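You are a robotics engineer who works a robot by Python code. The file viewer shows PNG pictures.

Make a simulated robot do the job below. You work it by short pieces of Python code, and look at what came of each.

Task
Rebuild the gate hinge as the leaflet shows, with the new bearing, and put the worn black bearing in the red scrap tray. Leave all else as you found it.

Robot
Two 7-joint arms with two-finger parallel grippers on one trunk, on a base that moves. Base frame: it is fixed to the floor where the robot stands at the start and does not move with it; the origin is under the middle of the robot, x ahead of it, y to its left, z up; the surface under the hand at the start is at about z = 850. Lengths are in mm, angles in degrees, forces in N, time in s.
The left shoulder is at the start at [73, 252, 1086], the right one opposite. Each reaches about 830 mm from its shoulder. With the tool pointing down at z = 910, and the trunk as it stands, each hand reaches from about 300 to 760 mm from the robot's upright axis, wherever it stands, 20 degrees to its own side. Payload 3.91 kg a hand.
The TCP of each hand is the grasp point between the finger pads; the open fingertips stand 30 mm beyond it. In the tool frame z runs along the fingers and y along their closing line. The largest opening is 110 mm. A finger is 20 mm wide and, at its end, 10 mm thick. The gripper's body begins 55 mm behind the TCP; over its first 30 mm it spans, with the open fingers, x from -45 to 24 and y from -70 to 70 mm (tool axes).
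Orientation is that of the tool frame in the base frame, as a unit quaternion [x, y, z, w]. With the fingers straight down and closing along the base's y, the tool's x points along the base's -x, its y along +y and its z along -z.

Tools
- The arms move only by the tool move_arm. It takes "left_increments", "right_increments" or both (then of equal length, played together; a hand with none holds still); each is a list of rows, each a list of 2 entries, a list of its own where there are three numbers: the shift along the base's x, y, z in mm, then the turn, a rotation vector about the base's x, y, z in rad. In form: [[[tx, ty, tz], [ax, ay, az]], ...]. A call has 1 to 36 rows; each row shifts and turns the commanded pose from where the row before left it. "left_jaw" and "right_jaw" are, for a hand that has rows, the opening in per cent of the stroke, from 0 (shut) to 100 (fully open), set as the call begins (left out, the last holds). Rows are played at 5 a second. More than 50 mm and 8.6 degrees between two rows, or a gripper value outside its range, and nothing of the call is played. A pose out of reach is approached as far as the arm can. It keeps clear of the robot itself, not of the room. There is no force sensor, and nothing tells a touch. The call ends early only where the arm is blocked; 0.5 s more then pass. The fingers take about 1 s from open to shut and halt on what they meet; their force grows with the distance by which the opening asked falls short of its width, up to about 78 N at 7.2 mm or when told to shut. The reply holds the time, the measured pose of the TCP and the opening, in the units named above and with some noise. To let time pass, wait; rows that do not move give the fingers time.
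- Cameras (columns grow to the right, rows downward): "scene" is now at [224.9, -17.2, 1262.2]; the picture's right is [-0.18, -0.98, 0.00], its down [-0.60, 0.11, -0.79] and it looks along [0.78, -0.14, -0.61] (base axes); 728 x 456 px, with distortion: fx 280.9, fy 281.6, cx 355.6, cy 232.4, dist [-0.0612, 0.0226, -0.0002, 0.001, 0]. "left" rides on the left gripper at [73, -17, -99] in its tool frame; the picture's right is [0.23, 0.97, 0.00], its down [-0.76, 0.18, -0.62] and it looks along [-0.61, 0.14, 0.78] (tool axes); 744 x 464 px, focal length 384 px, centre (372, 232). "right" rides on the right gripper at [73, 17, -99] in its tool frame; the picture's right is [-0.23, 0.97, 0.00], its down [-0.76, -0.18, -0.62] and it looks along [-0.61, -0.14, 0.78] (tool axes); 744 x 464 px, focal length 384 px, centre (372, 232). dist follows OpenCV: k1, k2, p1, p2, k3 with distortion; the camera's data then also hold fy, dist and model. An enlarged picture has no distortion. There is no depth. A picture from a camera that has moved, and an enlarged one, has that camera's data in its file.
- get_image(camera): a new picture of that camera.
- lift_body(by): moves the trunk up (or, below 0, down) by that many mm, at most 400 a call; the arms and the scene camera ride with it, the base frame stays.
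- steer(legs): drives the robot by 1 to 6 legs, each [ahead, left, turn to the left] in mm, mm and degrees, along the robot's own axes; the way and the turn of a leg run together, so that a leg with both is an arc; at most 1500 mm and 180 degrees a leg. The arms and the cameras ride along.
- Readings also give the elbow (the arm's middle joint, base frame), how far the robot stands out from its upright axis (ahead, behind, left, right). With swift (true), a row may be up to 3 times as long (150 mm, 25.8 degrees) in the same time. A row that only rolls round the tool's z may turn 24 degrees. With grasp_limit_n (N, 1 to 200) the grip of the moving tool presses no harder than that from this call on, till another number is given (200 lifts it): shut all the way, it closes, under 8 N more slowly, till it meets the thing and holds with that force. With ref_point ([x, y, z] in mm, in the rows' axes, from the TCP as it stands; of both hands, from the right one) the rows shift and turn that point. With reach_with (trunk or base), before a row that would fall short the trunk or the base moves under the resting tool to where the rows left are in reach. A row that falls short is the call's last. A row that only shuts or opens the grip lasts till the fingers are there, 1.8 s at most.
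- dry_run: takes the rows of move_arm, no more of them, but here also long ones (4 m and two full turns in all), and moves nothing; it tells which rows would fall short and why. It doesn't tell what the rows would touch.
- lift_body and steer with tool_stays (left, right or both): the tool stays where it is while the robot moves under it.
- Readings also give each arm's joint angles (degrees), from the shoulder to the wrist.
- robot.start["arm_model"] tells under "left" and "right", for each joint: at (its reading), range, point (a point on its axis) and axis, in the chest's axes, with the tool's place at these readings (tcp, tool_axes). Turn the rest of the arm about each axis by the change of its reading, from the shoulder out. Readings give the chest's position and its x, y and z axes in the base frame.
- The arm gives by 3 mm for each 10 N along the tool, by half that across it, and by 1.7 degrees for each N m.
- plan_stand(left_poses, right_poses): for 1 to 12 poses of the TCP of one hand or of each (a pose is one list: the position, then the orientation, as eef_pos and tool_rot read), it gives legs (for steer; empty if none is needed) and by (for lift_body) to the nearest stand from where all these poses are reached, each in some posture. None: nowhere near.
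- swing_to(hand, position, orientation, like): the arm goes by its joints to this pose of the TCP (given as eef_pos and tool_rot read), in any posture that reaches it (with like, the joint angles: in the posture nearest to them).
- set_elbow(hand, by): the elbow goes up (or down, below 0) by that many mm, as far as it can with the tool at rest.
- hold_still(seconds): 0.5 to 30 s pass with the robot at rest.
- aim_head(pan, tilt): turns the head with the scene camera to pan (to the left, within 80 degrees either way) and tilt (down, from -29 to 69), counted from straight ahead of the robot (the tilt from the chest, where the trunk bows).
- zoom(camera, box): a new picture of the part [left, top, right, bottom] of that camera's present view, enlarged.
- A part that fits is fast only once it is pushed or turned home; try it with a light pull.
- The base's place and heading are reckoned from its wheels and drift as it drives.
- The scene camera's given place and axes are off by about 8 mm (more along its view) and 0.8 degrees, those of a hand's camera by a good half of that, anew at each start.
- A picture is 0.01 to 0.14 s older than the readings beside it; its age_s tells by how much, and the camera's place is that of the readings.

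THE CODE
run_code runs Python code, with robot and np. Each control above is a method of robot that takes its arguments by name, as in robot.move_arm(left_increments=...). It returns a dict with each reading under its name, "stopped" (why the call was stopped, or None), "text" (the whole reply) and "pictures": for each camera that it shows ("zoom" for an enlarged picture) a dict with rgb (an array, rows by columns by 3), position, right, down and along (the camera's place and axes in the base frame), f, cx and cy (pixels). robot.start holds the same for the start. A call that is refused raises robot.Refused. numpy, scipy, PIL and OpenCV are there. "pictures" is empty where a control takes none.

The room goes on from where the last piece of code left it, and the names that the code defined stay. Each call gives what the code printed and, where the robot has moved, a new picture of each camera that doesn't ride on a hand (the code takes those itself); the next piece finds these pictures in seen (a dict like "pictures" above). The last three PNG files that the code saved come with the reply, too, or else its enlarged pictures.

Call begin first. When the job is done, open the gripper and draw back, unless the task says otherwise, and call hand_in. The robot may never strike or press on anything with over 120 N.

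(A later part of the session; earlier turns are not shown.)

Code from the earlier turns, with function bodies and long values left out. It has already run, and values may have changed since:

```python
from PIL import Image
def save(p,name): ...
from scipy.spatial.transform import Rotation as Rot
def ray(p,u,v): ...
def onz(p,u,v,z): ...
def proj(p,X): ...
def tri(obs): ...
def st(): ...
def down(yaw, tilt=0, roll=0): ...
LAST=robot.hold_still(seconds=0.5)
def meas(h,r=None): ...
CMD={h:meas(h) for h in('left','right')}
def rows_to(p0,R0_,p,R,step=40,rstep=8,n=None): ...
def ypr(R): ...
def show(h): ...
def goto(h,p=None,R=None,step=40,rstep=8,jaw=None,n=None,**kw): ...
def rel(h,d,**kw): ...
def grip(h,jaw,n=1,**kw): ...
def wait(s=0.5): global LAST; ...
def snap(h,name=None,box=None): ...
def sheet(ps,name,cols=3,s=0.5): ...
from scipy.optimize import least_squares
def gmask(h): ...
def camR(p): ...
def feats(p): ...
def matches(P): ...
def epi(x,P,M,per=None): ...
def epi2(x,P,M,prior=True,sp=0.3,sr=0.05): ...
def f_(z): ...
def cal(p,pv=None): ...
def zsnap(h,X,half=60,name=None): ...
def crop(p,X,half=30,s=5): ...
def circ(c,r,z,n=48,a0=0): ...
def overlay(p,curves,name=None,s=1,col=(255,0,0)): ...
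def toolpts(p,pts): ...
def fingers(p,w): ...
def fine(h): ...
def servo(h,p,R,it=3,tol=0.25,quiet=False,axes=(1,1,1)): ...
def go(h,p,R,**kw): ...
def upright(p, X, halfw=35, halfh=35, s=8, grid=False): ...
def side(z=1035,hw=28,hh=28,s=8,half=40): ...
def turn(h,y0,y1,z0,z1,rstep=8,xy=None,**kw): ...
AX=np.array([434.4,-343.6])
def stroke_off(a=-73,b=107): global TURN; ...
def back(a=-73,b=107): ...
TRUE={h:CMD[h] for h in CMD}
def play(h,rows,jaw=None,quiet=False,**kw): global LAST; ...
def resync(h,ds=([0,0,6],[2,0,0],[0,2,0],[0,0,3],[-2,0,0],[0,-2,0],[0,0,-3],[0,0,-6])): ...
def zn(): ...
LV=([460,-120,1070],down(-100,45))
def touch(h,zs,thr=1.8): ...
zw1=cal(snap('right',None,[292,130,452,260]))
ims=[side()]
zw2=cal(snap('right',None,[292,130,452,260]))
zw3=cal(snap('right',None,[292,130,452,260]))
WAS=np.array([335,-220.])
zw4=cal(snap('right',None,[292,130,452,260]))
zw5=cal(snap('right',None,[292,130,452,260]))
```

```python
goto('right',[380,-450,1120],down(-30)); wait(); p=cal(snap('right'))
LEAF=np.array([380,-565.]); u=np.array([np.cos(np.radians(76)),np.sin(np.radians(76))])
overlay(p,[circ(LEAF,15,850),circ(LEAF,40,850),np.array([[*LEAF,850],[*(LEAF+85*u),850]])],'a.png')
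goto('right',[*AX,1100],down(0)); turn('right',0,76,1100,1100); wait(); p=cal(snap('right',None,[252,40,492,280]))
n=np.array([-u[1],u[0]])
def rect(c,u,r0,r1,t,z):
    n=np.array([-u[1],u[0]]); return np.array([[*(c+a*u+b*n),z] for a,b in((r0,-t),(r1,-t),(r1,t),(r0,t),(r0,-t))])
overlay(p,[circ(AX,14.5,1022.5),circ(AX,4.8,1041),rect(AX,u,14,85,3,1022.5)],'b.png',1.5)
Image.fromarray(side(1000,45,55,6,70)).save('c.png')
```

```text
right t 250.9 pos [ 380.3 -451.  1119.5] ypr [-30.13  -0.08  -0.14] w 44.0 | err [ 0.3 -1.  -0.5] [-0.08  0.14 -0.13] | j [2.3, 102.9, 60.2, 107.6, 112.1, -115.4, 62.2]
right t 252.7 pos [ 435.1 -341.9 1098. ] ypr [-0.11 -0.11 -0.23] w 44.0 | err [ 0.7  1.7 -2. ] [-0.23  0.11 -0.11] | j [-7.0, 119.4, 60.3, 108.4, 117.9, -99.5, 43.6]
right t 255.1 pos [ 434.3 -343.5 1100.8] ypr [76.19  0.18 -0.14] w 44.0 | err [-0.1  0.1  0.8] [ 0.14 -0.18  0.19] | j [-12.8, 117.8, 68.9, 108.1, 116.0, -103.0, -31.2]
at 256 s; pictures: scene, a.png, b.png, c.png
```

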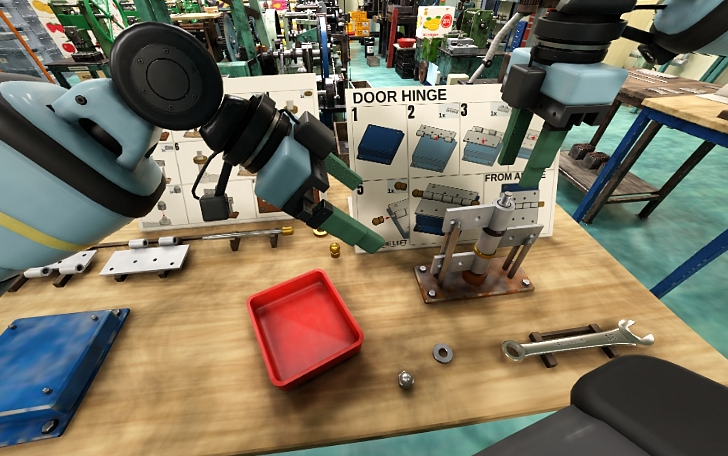

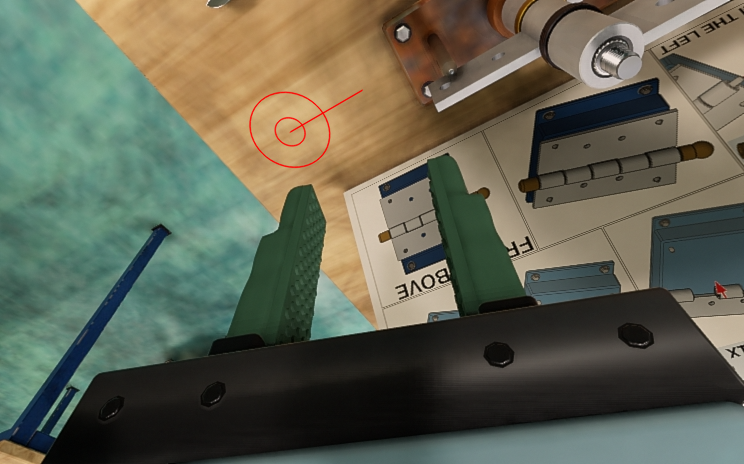

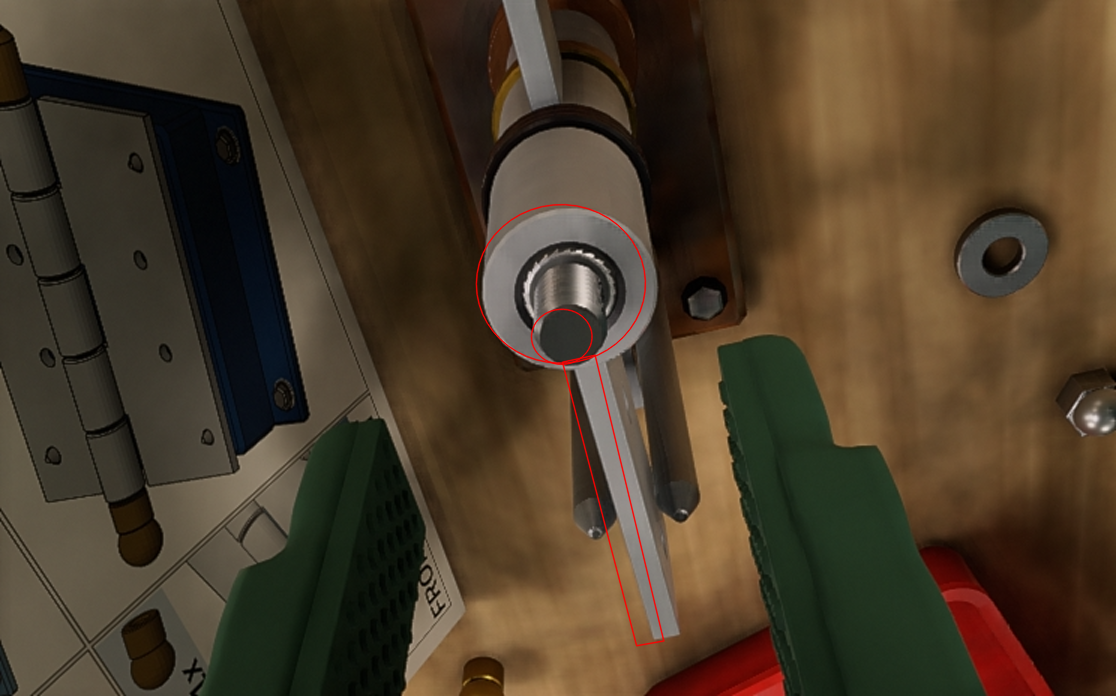

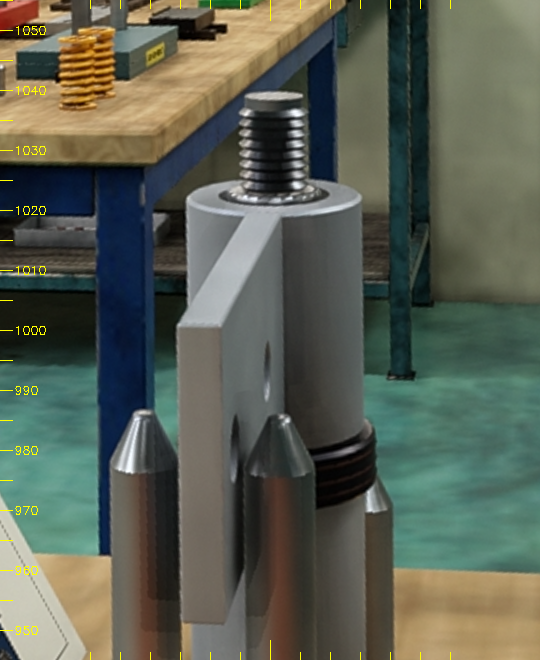

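```python
AXL=np.array([433.9,-343.4])
LEAF=np.array([375,-550.])
p0,R0_=CMD['right']
print(robot.dry_run(right_increments=rows_to(p0,R0_,[*LEAF,1095],down(77))+rows_to(np.array([*LEAF,1095]),down(77),[*LEAF,888],down(77)))['text'])
goto('right',[*AXL,1060],down(77),step=15); goto('right',[*AXL,1024],step=8); wait(); show('right')
zl0=cal(snap('right',None,[272,110,472,330]))
grip('right',0,grasp_limit_n=60); wait(); show('right'); LG=meas('right')
zl1=cal(snap('right',None,[272,110,472,330])); ims=[side(1010,40,50,5.5,65)]
rel('right',[0,0,8],step=2); wait(); show('right'); ims.append(side(1010,40,50,5.5,65))
zl2=cal(snap('right',None,[272,110,472,330]))
sheet(ims,'a.png',2,1); sheet([zl0,zl1,zl2],'b.png',2,0.9)
```

```text
every row is in reach
right t 256.5 pos [ 432.6 -343.6 1060.3] ypr [77.09  0.02 -0.16] w 44.0 | err [-1.3 -0.2  0.3] [-0.02 -0.16  0.09] | j [-15.3, 115.4, 66.2, 112.6, 112.7, -98.3, -31.3]
right t 257.9 pos [ 433.9 -342.7 1022.9] ypr [76.93  0.02 -0.16] w 44.0 | err [ 0.   0.7 -1.1] [-0.02 -0.16 -0.07] | j [-17.7, 114.1, 63.5, 115.4, 109.4, -94.0, -30.6]
right t 258.4 pos [ 433.9 -342.6 1023.1] ypr [77.09  0.02 -0.16] w 44.0 | err [ 0.   0.8 -0.9] [-0.02 -0.16  0.09] | j [-17.7, 114.1, 63.6, 115.4, 109.4, -94.0, -30.7]
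right t 259.4 pos [ 432.9 -343.9 1022.9] ypr [77.09  0.02 -0.16] w 28.3 | err [-1.  -0.5 -1.1] [-0.02 -0.16  0.09] | j [-17.7, 114.1, 63.6, 115.5, 109.5, -94.1, -30.6]
right t 259.9 pos [ 432.9 -343.9 1022.9] ypr [77.09  0.02 -0.16] w 28.2 | err [-1.  -0.5 -1.1] [-0.02 -0.16  0.09] | j [-17.7, 114.1, 63.6, 115.5, 109.5, -94.1, -30.6]
right t 261.0 pos [ 433.9 -342.9 1030.2] ypr [77.09 -0.07 -0.09] w 28.2 | err [ 0.   0.5 -1.8] [-0.09 -0.07  0.09] | j [-16.9, 114.4, 63.8, 115.0, 110.2, -94.8, -30.8]
right t 261.5 pos [ 433.9 -342.9 1030.2] ypr [77.09 -0.07 -0.09] w 28.2 | err [ 0.   0.5 -1.8] [-0.09 -0.07  0.09] | j [-16.9, 114.4, 63.8, 115.0, 110.2, -94.9, -30.8]
at 262 s; pictures: scene, a.png, b.png
```

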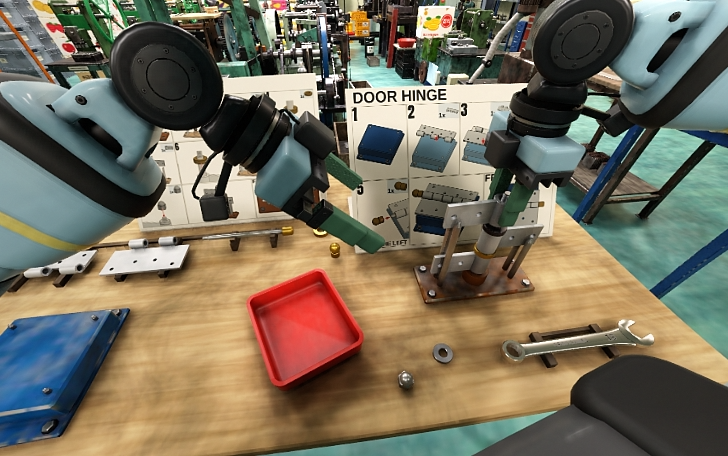

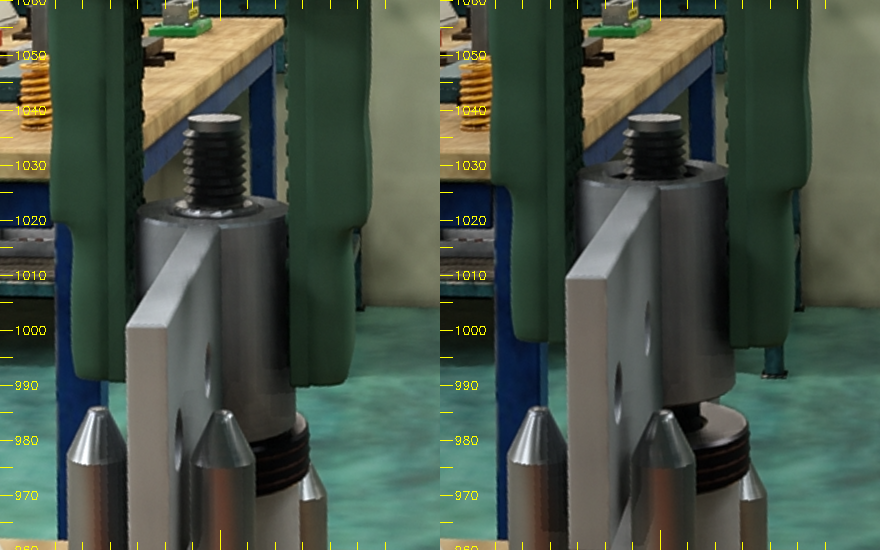

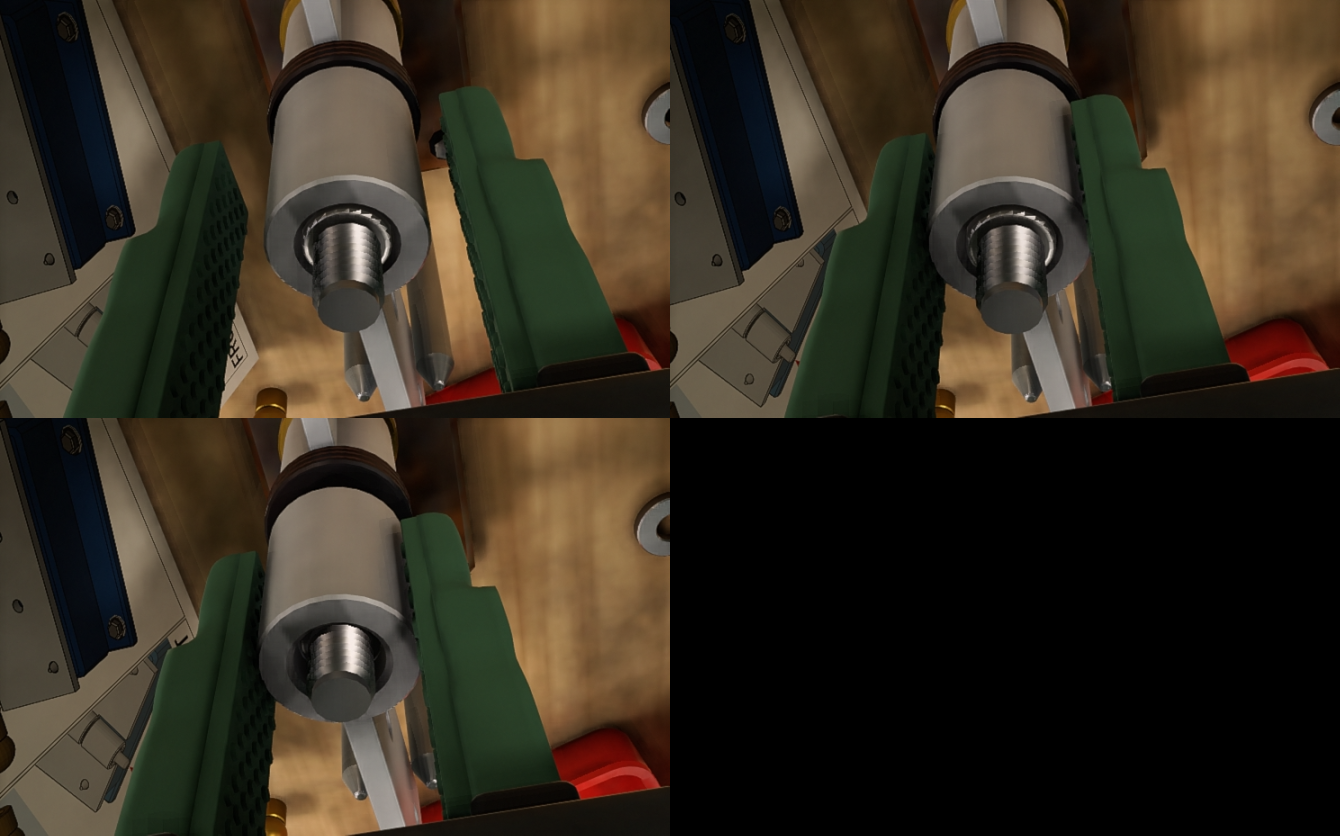

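```python
REF={}; ims=[]; ims2=[]
for z in(1050,1068,1084,1096):
    goto('right',[*AXL,z],step=2.5,quiet=True); wait(); show('right')
    REF[z]=(cal(snap('right',None,[272,60,472,280])),side(1030,40,50,5.5,65)); ims.append(REF[z][1]); ims2.append(REF[z][0])
sheet(ims,'a.png',4,0.8); sheet(ims2,'b.png',2,0.9)
```

```text
right t 263.9 pos [ 432.1 -343.7 1049. ] ypr [77.09 -0.07 -0.09] w 28.2 | err [-1.8 -0.3 -1. ] [-0.09 -0.07  0.09] | j [-16.7, 114.9, 66.3, 113.5, 111.6, -97.5, -30.9]
right t 266.4 pos [ 433.9 -343.6 1066.9] ypr [77.09 -0.05 -0.25] w 28.2 | err [ 0.  -0.2 -1.1] [-0.11 -0.23  0.09] | j [-14.9, 115.9, 66.9, 111.6, 113.3, -99.5, -31.5]
right t 268.6 pos [ 433.2 -343.6 1084.3] ypr [77.09 -0.05 -0.25] w 28.2 | err [-0.7 -0.2  0.3] [-0.11 -0.23  0.09] | j [-13.5, 116.8, 67.4, 110.1, 114.8, -101.1, -31.8]
right t 270.6 pos [ 434.9 -343.5 1096.9] ypr [77.09 -0.05 -0.25] w 28.2 | err [ 1.  -0.1  0.9] [-0.11 -0.23  0.09] | j [-12.5, 117.7, 67.8, 108.6, 115.8, -102.3, -32.1]
at 271 s; pictures: scene, a.png, b.png
```

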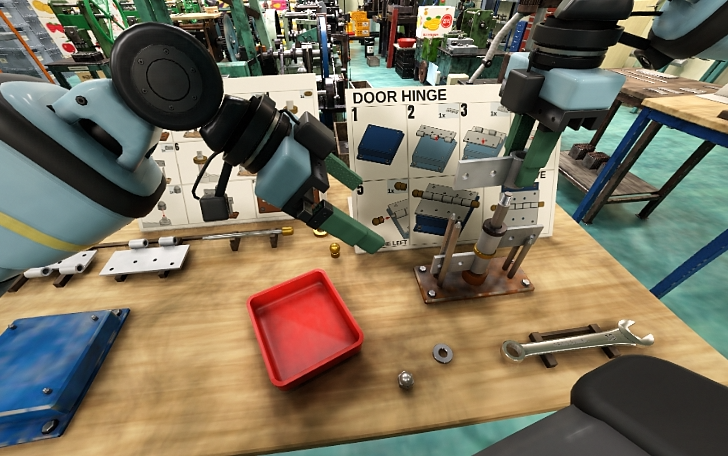

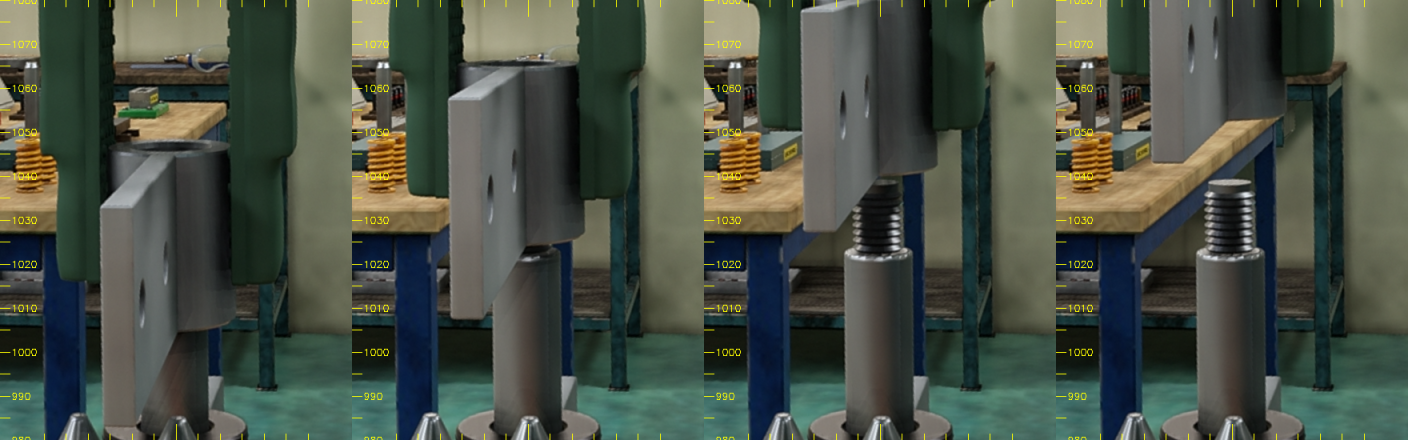

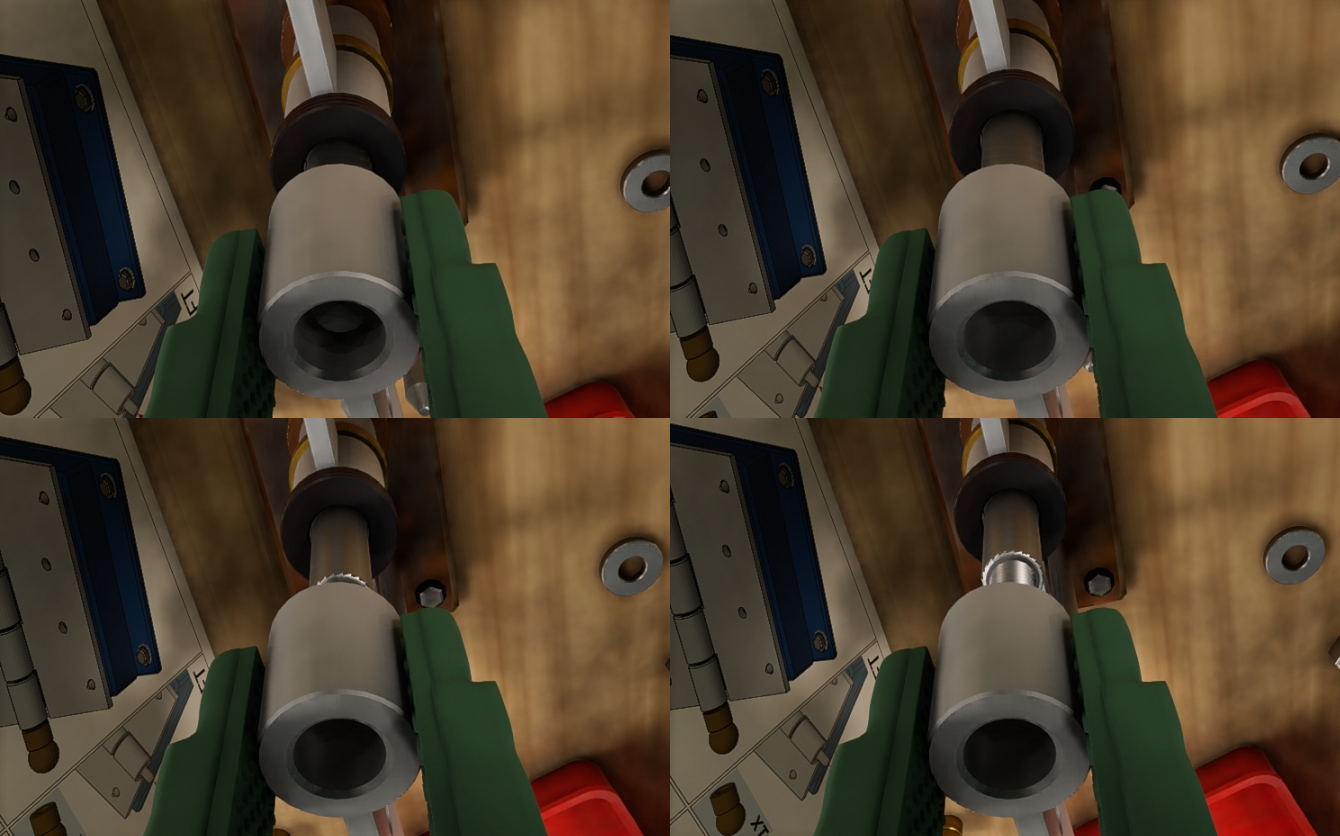

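```python
goto('right',[*AXL,1102],quiet=True); goto('right',[*LEAF,1102],step=25); print(LAST['right_elbow'])
goto('right',[*LEAF,980],step=25); snap('right','a.png')
goto('right',[*LEAF,903],step=15); print(LAST['right_elbow'])
touch('right',[897,894,892,890.5,889,887.5,886])
snap('right','b.png');
```

```text
right t 273.5 pos [ 373.3 -549.  1100.5] ypr [77.09 -0.07 -0.09] w 28.2 | err [-1.7  1.  -1.5] [-0.09 -0.07  0.09] | j [30.5, 99.0, 27.7, 96.9, 103.3, -115.6, -64.9]
[98.0, -576.6, 1152.5]
right t 275.5 pos [ 374.4 -549.5  980. ] ypr [76.93 -0.05 -0.25] w 28.2 | err [-0.6  0.5  0. ] [-0.11 -0.23 -0.07] | j [7.6, 83.5, 43.1, 106.7, 89.7, -110.5, -64.0]
right t 277.1 pos [ 374.9 -551.   901.3] ypr [77.09 -0.05 -0.25] w 28.2 | err [-0.1 -1.  -1.7] [-0.11 -0.23  0.09] | j [4.1, 78.7, 36.5, 108.5, 83.0, -101.9, -65.3]
[72.9, -584.3, 1033.0]
  cmd 897 meas [ 373.4 -550.2  895.9]
  cmd 894 meas [ 373.4 -551.   893.1]
  cmd 892 meas [ 373.8 -549.3  892.3]
  cmd 890.5 meas [ 374.6 -550.1  891.2]
  cmd 889 meas [ 374.  -549.4  890.7]
  cmd 887.5 meas [ 374.9 -550.7  890.2]
at 283 s; pictures: scene, a.png, b.png
```

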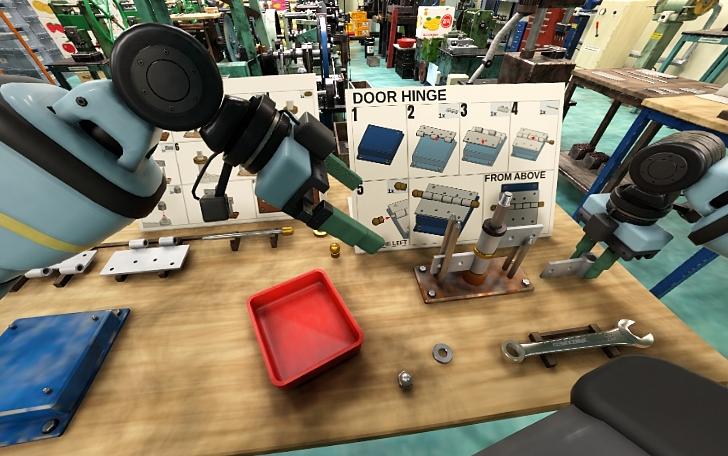

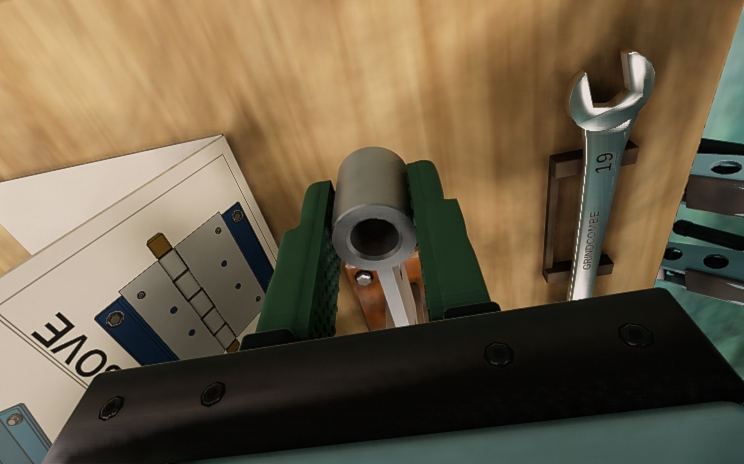

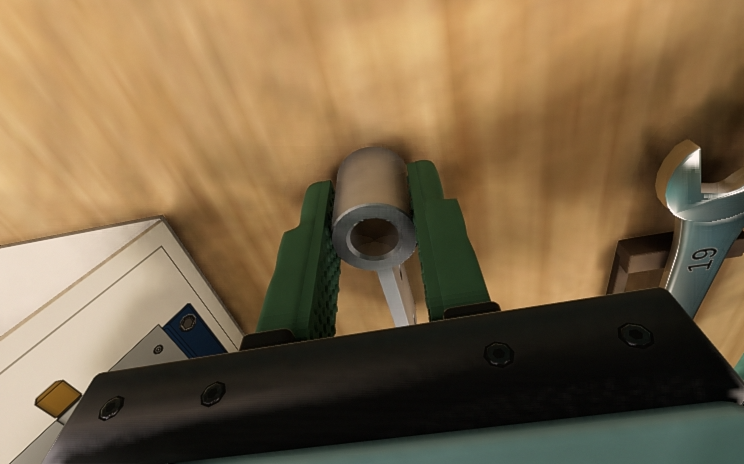

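```python
goto('right',[*LEAF,890]); wait(); show('right'); LEAFPOSE=meas('right')
zl3=cal(snap('right',None,[272,110,472,330]))
grip('right',42); wait(); zl4=cal(snap('right',None,[272,110,472,330]))
goto('right',[*LEAF,950],step=10); snap('right','b.png')
goto('right',[*LEAF,1090]); goto('right',[*AXL,1090],jaw=46); wait()
sheet([zl3,zl4],'a.png',2,0.9)
Image.fromarray(side(1000,45,55,6,70)).save('c.png')
```

```text
right t 283.5 pos [ 374.9 -550.4  890.7] ypr [76.93  0.25 -0.05] w 28.2 | err [-0.1 -0.4  0.7] [ 0.23 -0.11 -0.07] | j [3.7, 77.9, 35.4, 108.4, 82.3, -100.4, -65.7]
right t 284.0 pos [ 373.7 -549.7  891. ] ypr [77.09  0.09 -0.07] w 28.2 | err [-1.3  0.3  1. ] [ 0.07 -0.09  0.09] | j [3.7, 78.0, 35.4, 108.5, 82.3, -100.4, -65.6]
right t 284.6 pos [ 374.2 -549.7  888.7] ypr [76.93  0.09 -0.07] w 46.5 | err [-0.8  0.3 -1.3] [ 0.07 -0.09 -0.07] | j [3.6, 77.9, 35.3, 108.4, 82.2, -100.3, -65.6]
right t 286.7 pos [ 375.5 -547.7  949.7] ypr [76.93  0.18 -0.14] w 46.5 | err [ 0.5  2.3 -0.3] [ 0.14 -0.18 -0.07] | j [7.4, 81.3, 39.8, 107.7, 87.2, -107.5, -64.4]
right t 289.5 pos [ 372.3 -548.2 1090.4] ypr [77.09  0.09 -0.07] w 46.5 | err [-2.7  1.8  0.4] [ 0.07 -0.09  0.09] | j [40.9, 101.1, 14.1, 98.4, 105.4, -111.6, -65.3]
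right t 291.9 pos [ 433.8 -345.  1093.2] ypr [76.93  0.02 -0.16] w 50.5 | err [-0.1 -1.6  3.2] [-0.02 -0.16 -0.07] | j [13.8, 130.6, 29.4, 109.3, 128.6, -83.6, -43.3]
at 292 s; pictures: scene, b.png, a.png, c.png
```

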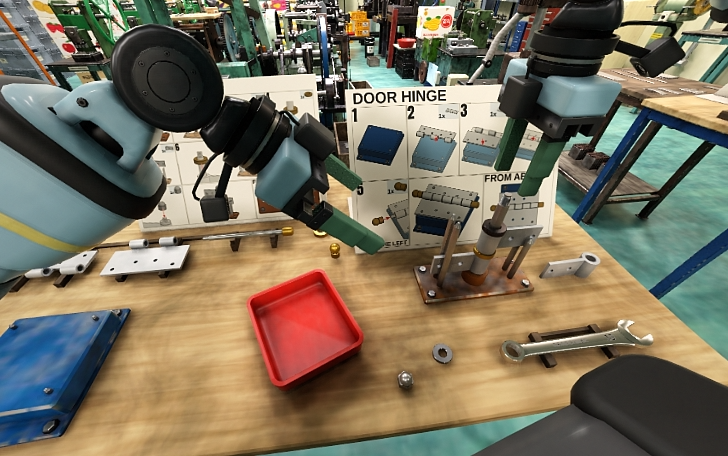

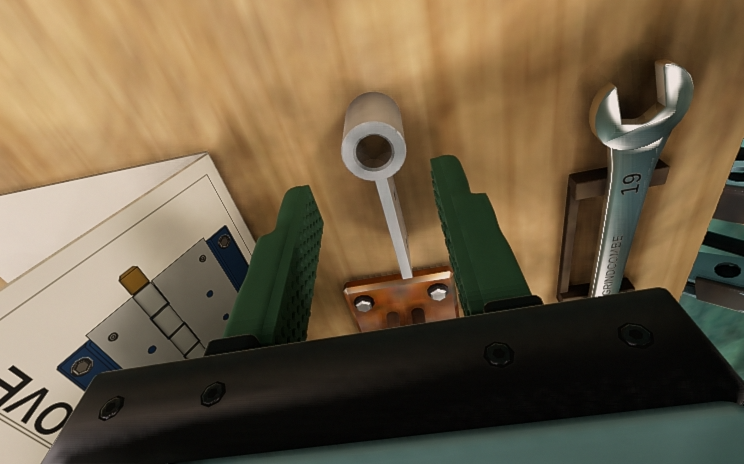

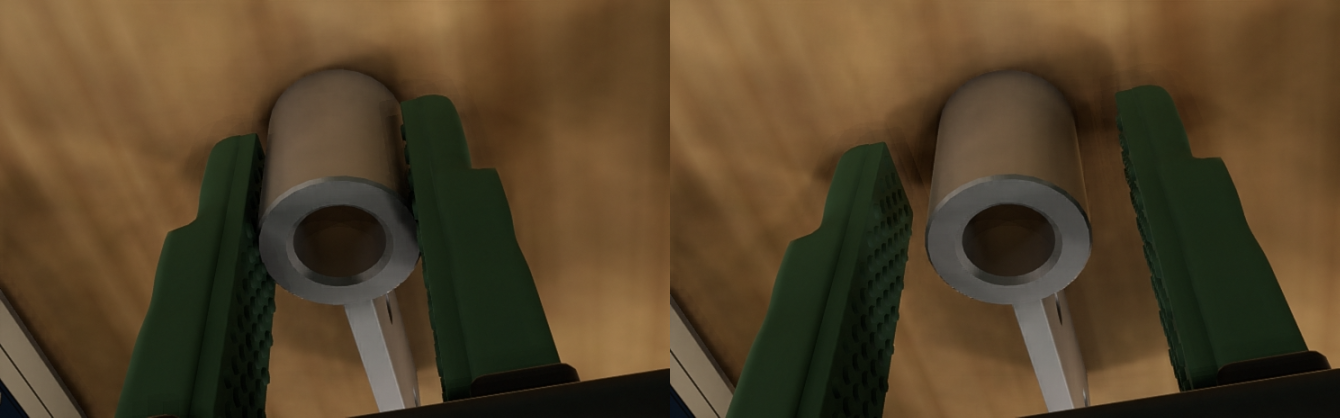

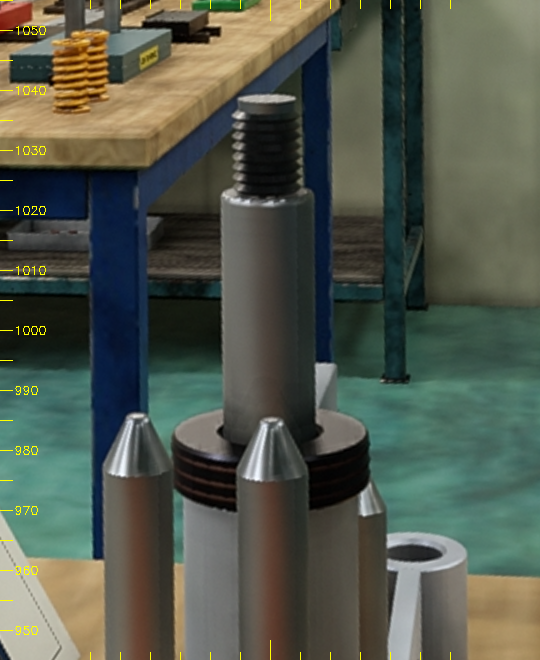

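```python
goto('right',[*AXL,1040],step=12,quiet=True); goto('right',[*AXL,1015],step=8,quiet=True); goto('right',[*AXL,1006.5],step=3); wait(); show('right')
Image.fromarray(side(1000,45,55,6,70)).save('c.png')
zb0=cal(snap('right','a.png',[272,110,472,330]))
```

```text
right t 295.8 pos [ 434.5 -341.8 1007.8] ypr [76.93  0.02 -0.16] w 50.5 | err [0.6 1.6 1.3] [-0.02 -0.16 -0.07] | j [7.3, 128.0, 25.5, 116.6, 120.3, -72.8, -38.8]
right t 296.3 pos [ 434.5 -341.7 1007.8] ypr [76.93  0.02 -0.16] w 50.5 | err [0.6 1.7 1.3] [-0.02 -0.16 -0.07] | j [7.3, 128.0, 25.5, 116.6, 120.3, -72.8, -38.8]
at 296 s; pictures: scene, c.png, a.png
```

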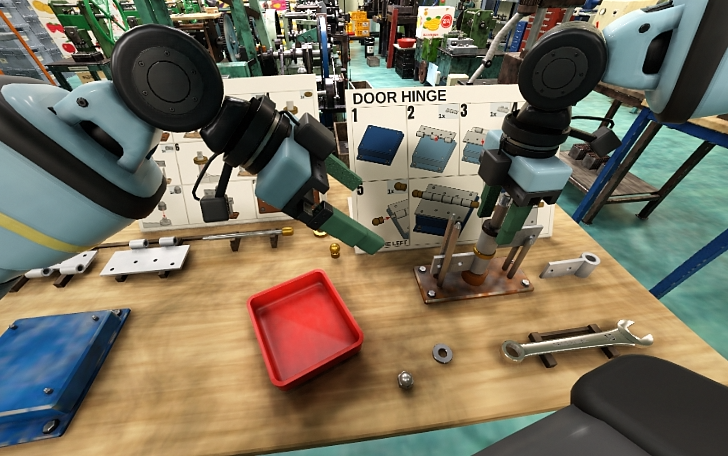

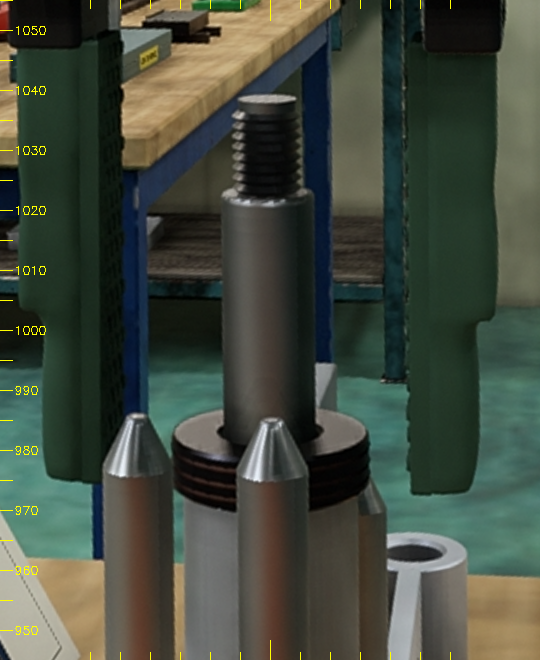

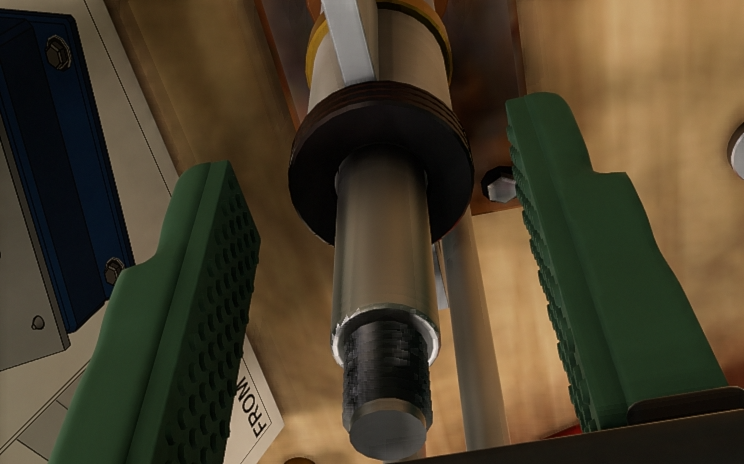

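```python
goto('right',[433.6,-343.8,1005.5]); grip('right',0,grasp_limit_n=25); wait(); show('right'); BG=meas('right')
zb1=cal(snap('right',None,[292,130,452,260])); ims=[side(1010,40,50,5.5,65)]; ims2=[zb1]
REFB={}
for z in(1015,1045,1062,1080):
    goto('right',[*AXL,z],step=2.5,quiet=True); wait(); show('right')
    REFB[z]=(cal(snap('right',None,[292,130,452,260])),side(1010,40,50,5.5,65),meas('right')); ims.append(REFB[z][1]); ims2.append(REFB[z][0])
sheet(ims,'a.png',5,0.65); sheet(ims2,'b.png',3,0.6)
```

```text
right t 296.7 pos [ 432.8 -344.2 1006.3] ypr [76.93  0.02 -0.16] w 50.5 | err [-0.8 -0.4  0.8] [-0.02 -0.16 -0.07] | j [7.4, 127.8, 25.4, 116.7, 120.1, -72.8, -38.9]
right t 298.4 pos [ 432.4 -344.1 1006.4] ypr [76.93  0.02 -0.16] w 32.8 | err [-1.2 -0.3  0.9] [-0.02 -0.16 -0.07] | j [7.4, 127.8, 25.4, 116.8, 120.1, -72.8, -38.8]
right t 298.9 pos [ 432.4 -344.1 1006.4] ypr [76.93  0.02 -0.16] w 32.8 | err [-1.2 -0.3  0.9] [-0.02 -0.16 -0.07] | j [7.4, 127.7, 25.4, 116.8, 120.1, -72.8, -38.8]
right t 300.5 pos [ 434.7 -341.9 1014.6] ypr [76.93  0.02 -0.16] w 32.8 | err [ 0.8  1.5 -0.4] [-0.02 -0.16 -0.07] | j [8.0, 128.0, 26.0, 116.0, 121.1, -74.0, -39.3]
right t 303.9 pos [ 434.2 -342.6 1045.6] ypr [76.93  0.02 -0.16] w 32.8 | err [0.3 0.8 0.6] [-0.02 -0.16 -0.07] | j [10.3, 128.8, 27.7, 113.7, 124.1, -78.0, -40.6]
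right t 306.2 pos [ 432.1 -343.6 1063.3] ypr [76.93  0.02 -0.16] w 32.8 | err [-1.8 -0.2  1.3] [-0.02 -0.16 -0.07] | j [11.7, 129.0, 28.5, 112.3, 125.6, -80.3, -41.4]
right t 309.2 pos [ 434.1 -343.7 1080.4] ypr [76.93  0.02 -0.16] w 32.8 | err [ 0.2 -0.3  0.4] [-0.02 -0.16 -0.07] | j [12.6, 129.7, 29.6, 110.6, 127.2, -82.6, -42.2]
at 309 s; pictures: scene, a.png, b.png
```

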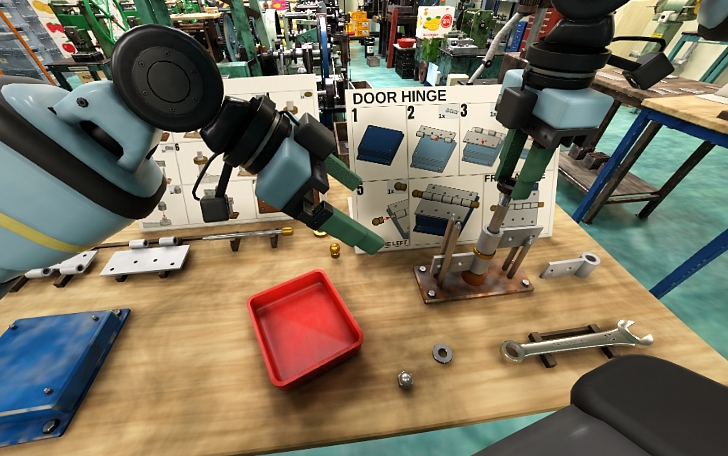

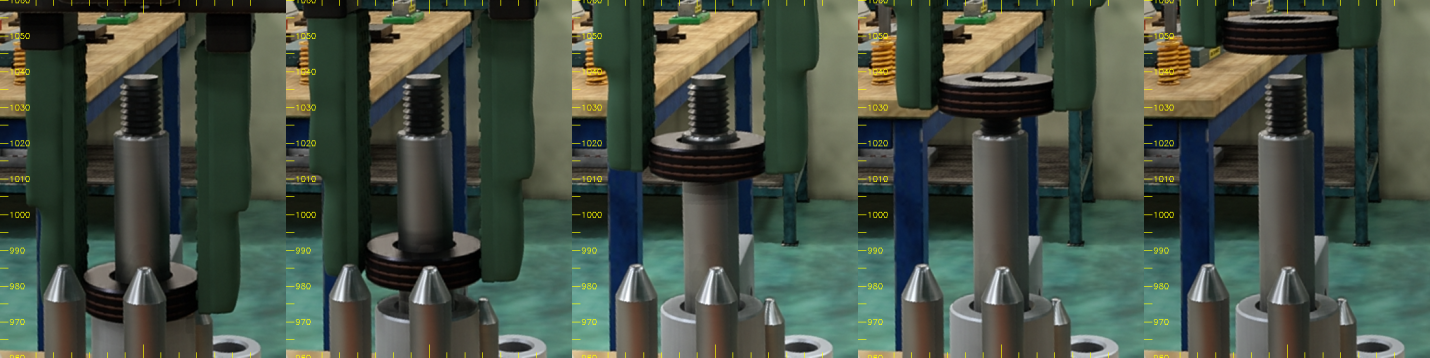

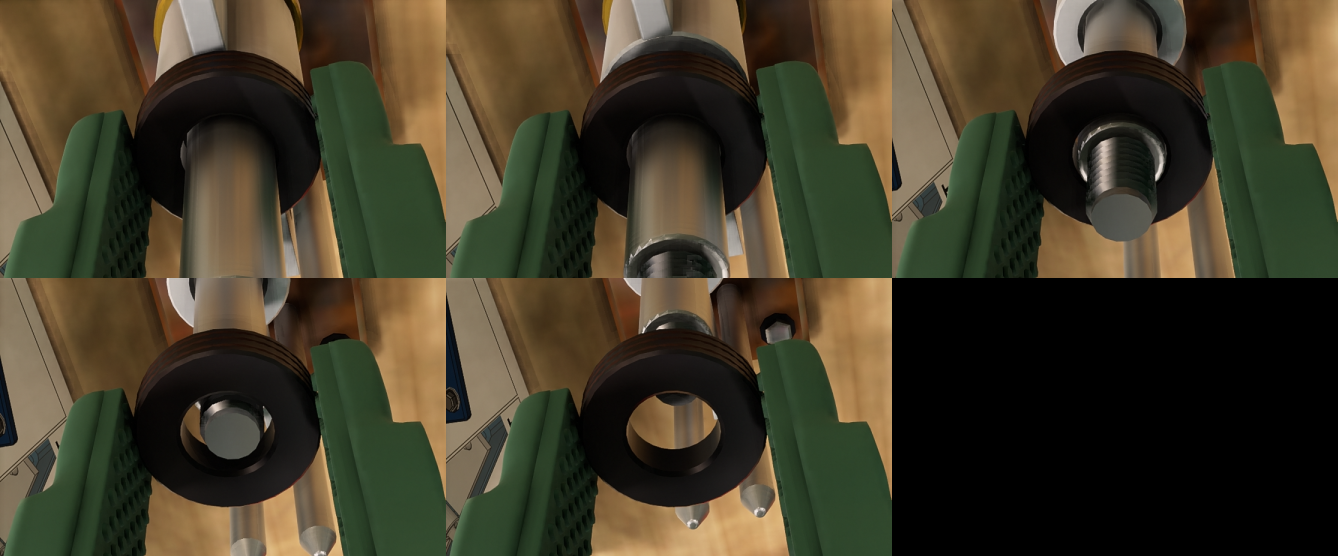

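```python
LF=([440,190,1130],down(-60,20))
p0,R0_=CMD['left']; print(robot.dry_run(left_increments=rows_to(p0,R0_,*LF))['text'])
goto('right',[*AXL,1100],quiet=True)
goto('left',*LF); print(LAST['left_elbow'])
turn('right',77,10,1100,1100,quiet=True)
goto('right',[442,-42,1080],down(10)); wait(); print(LAST['right_elbow'])
T1=cal(snap('right','a.png'))
```

```text
every row is in reach
left t 311.9 pos [ 443.   187.8 1130.6] ypr [-59.93  20.13  -0.09] w 109.9 | err [ 3.  -2.2  0.6] [-0.16  0.01  0.03] | j [129.6, 47.7, -58.4, 113.0, 108.5, -102.1, 11.8]
[310.8, 479.6, 1137.2]
STOPPED None ['chest axes: [[0.8599, 0.0, -0.5104], [0.0001, 1.0, 0.0], [0.5104, -0.0001, 0.8599]]', 'head pan, tilt: [-20.3, 42.3]']
right t 316.0 pos [ 438.3 -123.2 1085.8] ypr [ 9.76 -0.02 -0.23] w 32.8 | err [ -3.7 -81.2   5.8] [-0.23 -0.02 -0.24] | j [-28.7, 146.9, 86.1, 106.4, 118.2, -95.4, 64.0]
[330.6, -409.1, 1235.1]
at 316 s; pictures: scene, a.png
```

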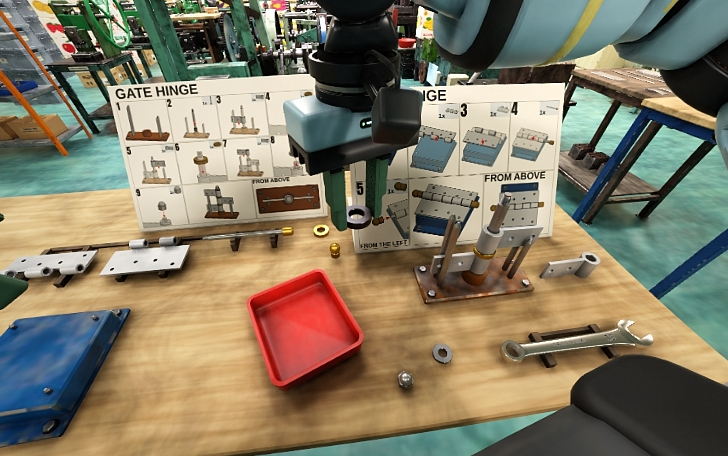

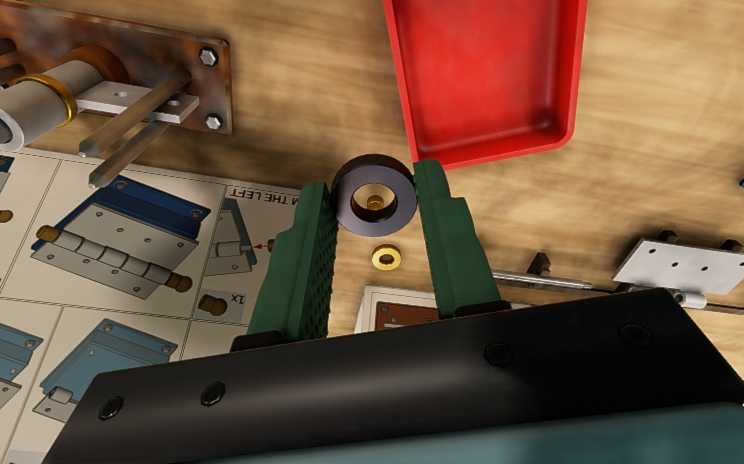

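```python
wait(); show('right'); CMD['right']=TRUE['right']=meas('right')
def dry(h,path,**kw):
    p0,R0_=CMD[h]; rows=[]
    for p,R in path:
        rows+=rows_to(p0,R0_,p,R,n=1); p0,R0_=np.array(p,float),R
    print(robot.dry_run(**{h+'_increments':rows},**kw)['text'])
dry('right',[([442,-55,1000],down(10)),([442,-55,885],down(10))])
dry('right',[([442,-123,980],down(10)),([442,-55,950],down(10)),([442,-55,885],down(10))])
print(LAST['text'])
```

```text
right t 317.0 pos [ 438.8 -123.3 1085.4] ypr [ 9.76 -0.13 -0.22] w 32.8 | err [ 0.5 -0.1 -0.4] [-0.01  0.11 -0.  ] | j [-28.6, 146.8, 86.0, 106.4, 118.2, -95.3, 63.9]
right hand would fall short: row 1, 2 (row 1: joint 2 at its end (1 is at the shoulder); short by 107.0 mm and 0.0 degrees; another posture of the arm reaches the last pose; with reach_with the robot looks for a place from which the rows are in reach)
right hand would fall short: row 2, 3 (row 2: joint 2 at its end (1 is at the shoulder); short by 60.0 mm and 0.0 degrees; another posture of the arm reaches the last pose; with reach_with the robot looks for a place from which the rows are in reach)
time: 317.0
left_eef_pos: [442.0, 186.3, 1130.6]
left_tool_rot: [0.494, 0.852, -0.088, 0.15]
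left_width: 109.9
left_joint angles: [130.2, 48.0, -59.6, 113.0, 108.7, -101.3, 11.6]
left_elbow: [310.0, 483.7, 1141.7]
right_eef_pos: [438.8, -123.3, 1085.4]
right_tool_rot: [-0.085, 0.996, -0.002, -0.001]
right_width: 32.8
right_joint angles: [-28.6, 146.8, 86.0, 106.4, 118.2, -95.3, 63.9]
right_elbow: [330.6, -409.1, 1235.1]
trunk travel left (down, up): [-350.0, 164.0]
robot x, y, heading: [-3.2, 1.0, 0.2]
stands out: [508.0, 306.0, 559.0, 472.0]
chest position: [55.4, -1.1, 1096.2]
chest axes: [[0.8596, 0.0, -0.5109], [0.0, 1.0, 0.0], [0.5109, 0.0, 0.8596]]
head pan, tilt: [-20.3, 42.3]
at 317 s; pictures: scene
```

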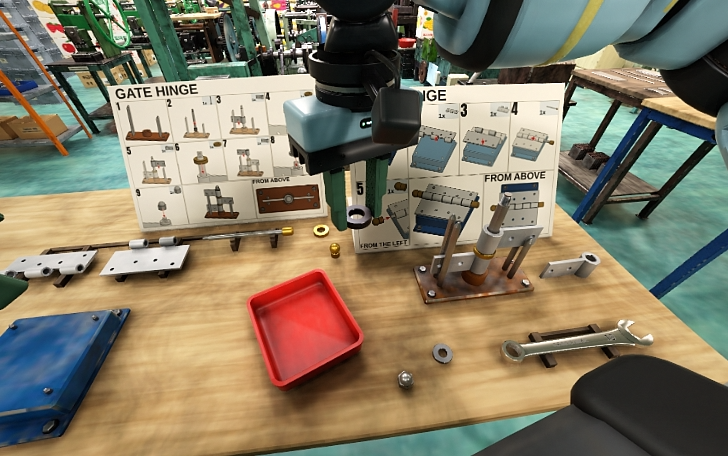

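```python
AM=robot.start['arm_model']
def fk(h,q,r=None):
    r=r or LAST; m=AM[h]; Cp=np.array(r['chest position']); Cr=np.array(r['chest axes']).T
    R=np.eye(3); t=np.zeros(3); pts=[]
    for i in range(7):
        a=np.array(m['axis'][i]);a=a/np.linalg.norm(a); p=np.array(m['point'][i])
        pts.append(R@p+t)
        Ri=Rot.from_rotvec(a*np.radians(q[i]-m['at'][i])).as_matrix()
        t=t+R@(p-Ri@p); R=R@Ri
    tcp=R@np.array(m['tcp'])+t; TR=R@np.array(m['tool_axes']).T
    return Cp+Cr@tcp, Rot.from_matrix(Cr@TR), np.array([Cp+Cr@p for p in pts])
a,b,c=fk('right',LAST['right_joint angles']); print(a,ypr(b),c)
def ik(h,p,R,q0,w=0.02):
    rg=np.array(AM[h]['range']); q0=np.clip(q0,rg[:,0]+1,rg[:,1]-1)
    def f(q):
        a,b,_=fk(h,q); return np.r_[a-p,300*(b*R.inv()).as_rotvec(),w*(q-q0)]
    s=least_squares(f,q0,bounds=(rg[:,0],rg[:,1])); a,b,c=fk(h,s.x)
    return s.x,np.linalg.norm(s.fun[:6]),c
qA=np.array([140,40,-70,110,118,-95,60.])
for p,R in (([438,-123,1100],down(10)),([442,-50,885],down(10)),([654,-124,1000],down(77)),([654,-124,881],down(77)),([654,-124,881],down(77,0,15)),([434,-343,1090],down(77)),([434,-343,1006],down(77)),([335,-220,881],down(-13)),([375,-550,890],down(77))):
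    q,e,c=ik('right',np.array(p,float),R,qA); print(p,q.round(),round(e,1),'elbow',c[3].round(),'wrist',c[5].round())
```

```text
[ 438.74 -126.11 1086.11] [ 9.67 -0.05 -0.18] [[  72.59 -183.1  1085.98]
 [  72.59 -253.1  1085.98]
 [ 144.48 -307.77 1128.57]
 [ 327.3  -410.35 1234.6 ]
 [ 380.   -325.05 1257.44]
 [ 438.79 -125.51 1276.1 ]
 [ 438.77 -125.68 1221.04]]
[438, -123, 1100] [ 142.   32.  -80.  105.  114. -105.   68.] 0.0 elbow [ 348. -404. 1199.] wrist [ 438. -123. 1290.]
[442, -50, 885] [122.  23. -94. 109.  90. -87.  76.] 0.0 elbow [ 391. -354. 1092.] wrist [ 442.  -50. 1075.]
[654, -124, 1000] [131.  12. -90.  51.  96. -98. -38.] 0.0 elbow [ 399. -292. 1144.] wrist [ 654. -124. 1190.]
[654, -124, 881] [121.  14. -94.  55.  93. -87. -36.] 0.0 elbow [ 403. -303. 1086.] wrist [ 654. -124. 1071.]
[654, -124, 881] [ 119.   -1.  -91.   21.   99. -100.  -55.] 0.2 elbow [ 405. -219. 1075.] wrist [ 702. -135. 1065.]
[434, -343, 1090] [ 137.   63.  -75.  109.  108. -115.  -26.] 0.0 elbow [ 238. -538. 1142.] wrist [ 434. -343. 1280.]
[434, -343, 1006] [ 128.   68.  -79.  117.  101. -105.  -27.] 0.0 elbow [ 222. -551. 1111.] wrist [ 434. -343. 1196.]
[335, -220, 881] [118.  59. -90. 142.  87. -89.  97.] 0.0 elbow [ 271. -522. 1076.] wrist [ 335. -220. 1071.]
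[375, -550, 890] [120.  96. -90. 108.  90. -89. -64.] 0.0 elbow [  69. -587. 1086.] wrist [ 375. -550. 1080.]
at 317 s; pictures: none, as the robot has not moved
```

```python
qB=np.array(LAST['right_joint angles'])
for p,R in (([330,-480,1130],down(10,20)),([380,-520,1180],down(10,45)),([330,-450,1120],down(10,10)),([380,-450,1160],down(10,35))):
    p=np.array(p,float)
    q1,e1,c1=ik('right',p,R,np.array([15,105,45,115,110,-100,40.]))
    q2,e2,c2=ik('right',p,R,np.array([140,75,-75,115,110,-100,40.]))
    P=np.array([fk('right',q1+(q2-q1)*s)[0] for s in np.linspace(0,1,21)])
    print(p,q1.round(),round(e1,1),c1[3].round(),'|',q2.round(),round(e2,1),c2[3].round(),'dev',(P-p).min(0).round(),(P-p).max(0).round())
```

```text
[ 330. -480. 1130.] [ -11.   85.   90.  119.  106. -115.   19.] 0.1 [  73. -587. 1087.] | [ 146.   95.  -68.  119.  107. -113.   18.] 0.0 [  65. -587. 1095.] dev [ 0.  0. -0.] [16. 21. 14.]
[ 380. -520. 1180.] [  26.   81.   62.  112.   96. -101.    8.] 0.0 [  84. -586. 1056.] | [149.  99. -68. 112. 101. -92.   7.] 0.0 [  46. -586. 1084.] dev [0. 0. 0.] [22. 40. 30.]
[ 330. -450. 1120.] [  59.   94.   14.  119.  112. -115.   25.] 0.1 [  85. -585. 1124.] | [  67.  104.   -1.  120.  116. -104.   20.] 0.0 [  48. -576. 1170.] dev [-0. -0. -0.] [1. 2. 1.]
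[ 380. -450. 1160.] [  25.   88.   56.  120.  101. -101.   22.] 0.0 [  91. -587. 1096.] | [147.  92. -68. 120. 102. -99.  21.] 0.0 [  82. -587. 1103.] dev [0. 0. 0.] [4. 8. 5.]
at 317 s; pictures: none, as the robot has not moved
```

```python
SW=(np.array([380,-450,1160.]),down(10,35))
dry('right',[([430,-200,1130],down(10,5)),SW])
goto('right',[430,-200,1130],down(10,5)); goto('right',*SW); wait(); print(LAST['right_elbow'])
dz=1095-LAST['right_elbow'][2]
LAST=robot.set_elbow(hand='right',by=float(round(dz))); show('right'); print(LAST['right_elbow'],LAST['stopped'],LAST['text'].split('\n')[-1])
```

```text
every row is in reach
right t 318.0 pos [ 431.  -204.7 1132.3] ypr [9.86 5.32 0.35] w 32.8 | err [ 1.  -4.7  2.3] [ 0.4  -0.26 -0.11] | j [-22.8, 133.7, 87.8, 110.4, 118.1, -100.1, 56.7]
right t 319.9 pos [ 380.3 -452.7 1161. ] ypr [ 9.6  35.08  0.46] w 32.8 | err [ 0.3 -2.7  1. ] [ 0.38 -0.02 -0.14] | j [-11.8, 88.0, 91.7, 119.1, 102.1, -100.0, 21.0]
[84.1, -586.1, 1100.5]
right t 321.1 pos [ 380.5 -452.4 1160.8] ypr [ 9.65 35.07  0.32] w 32.8 | err [ 0.5 -2.4  0.8] [ 0.27 -0.03 -0.17] | j [-11.8, 88.1, 91.7, 119.1, 102.1, -100.1, 21.1]
[86.9, -587.6, 1103.2] None head pan, tilt: [-20.3, 42.3]
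at 321 s; pictures: scene
```

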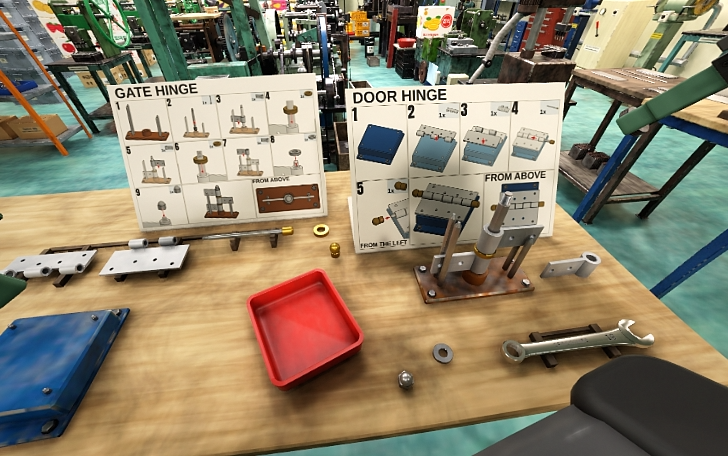

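```python
q1=np.array(LAST['right_joint angles']); SW2=(np.array([385,-420,1160.]),down(10,35))
q2,e2,c2=ik('right',*SW2,np.array([140,80,-65,119,102,-99,22.])); print(q2.round(),e2,c2[3])
P=np.array([fk('right',q1+(q2-q1)*s)[0] for s in np.linspace(0,1,21)]); print(P.min(0),P.max(0))
LAST=robot.swing_to(hand='right',position=SW2[0].tolist(),orientation=SW2[1].as_quat().tolist(),like=q2.round(1).tolist())
CMD['right']=TRUE['right']=SW2
wait(); show('right'); print(LAST['right_elbow']); snap('right','a.png');
```

```text
[142.  89. -63. 123. 102. -99.  27.] 0.0011885825148876933 [  99.16 -584.05 1109.79]
[ 381.33 -452.09 1158.19] [ 387.02 -420.   1160.59]
right t 327.4 pos [ 384.3 -419.6 1160.3] ypr [ 9.68 34.96  0.2 ] w 32.8 | err [-0.7  0.4  0.3] [ 0.15  0.07 -0.2 ] | j [-24.6, 91.5, 105.0, 122.1, 102.7, -99.2, 27.4]
[99.2, -584.0, 1107.5]
at 327 s; pictures: scene, a.png
```

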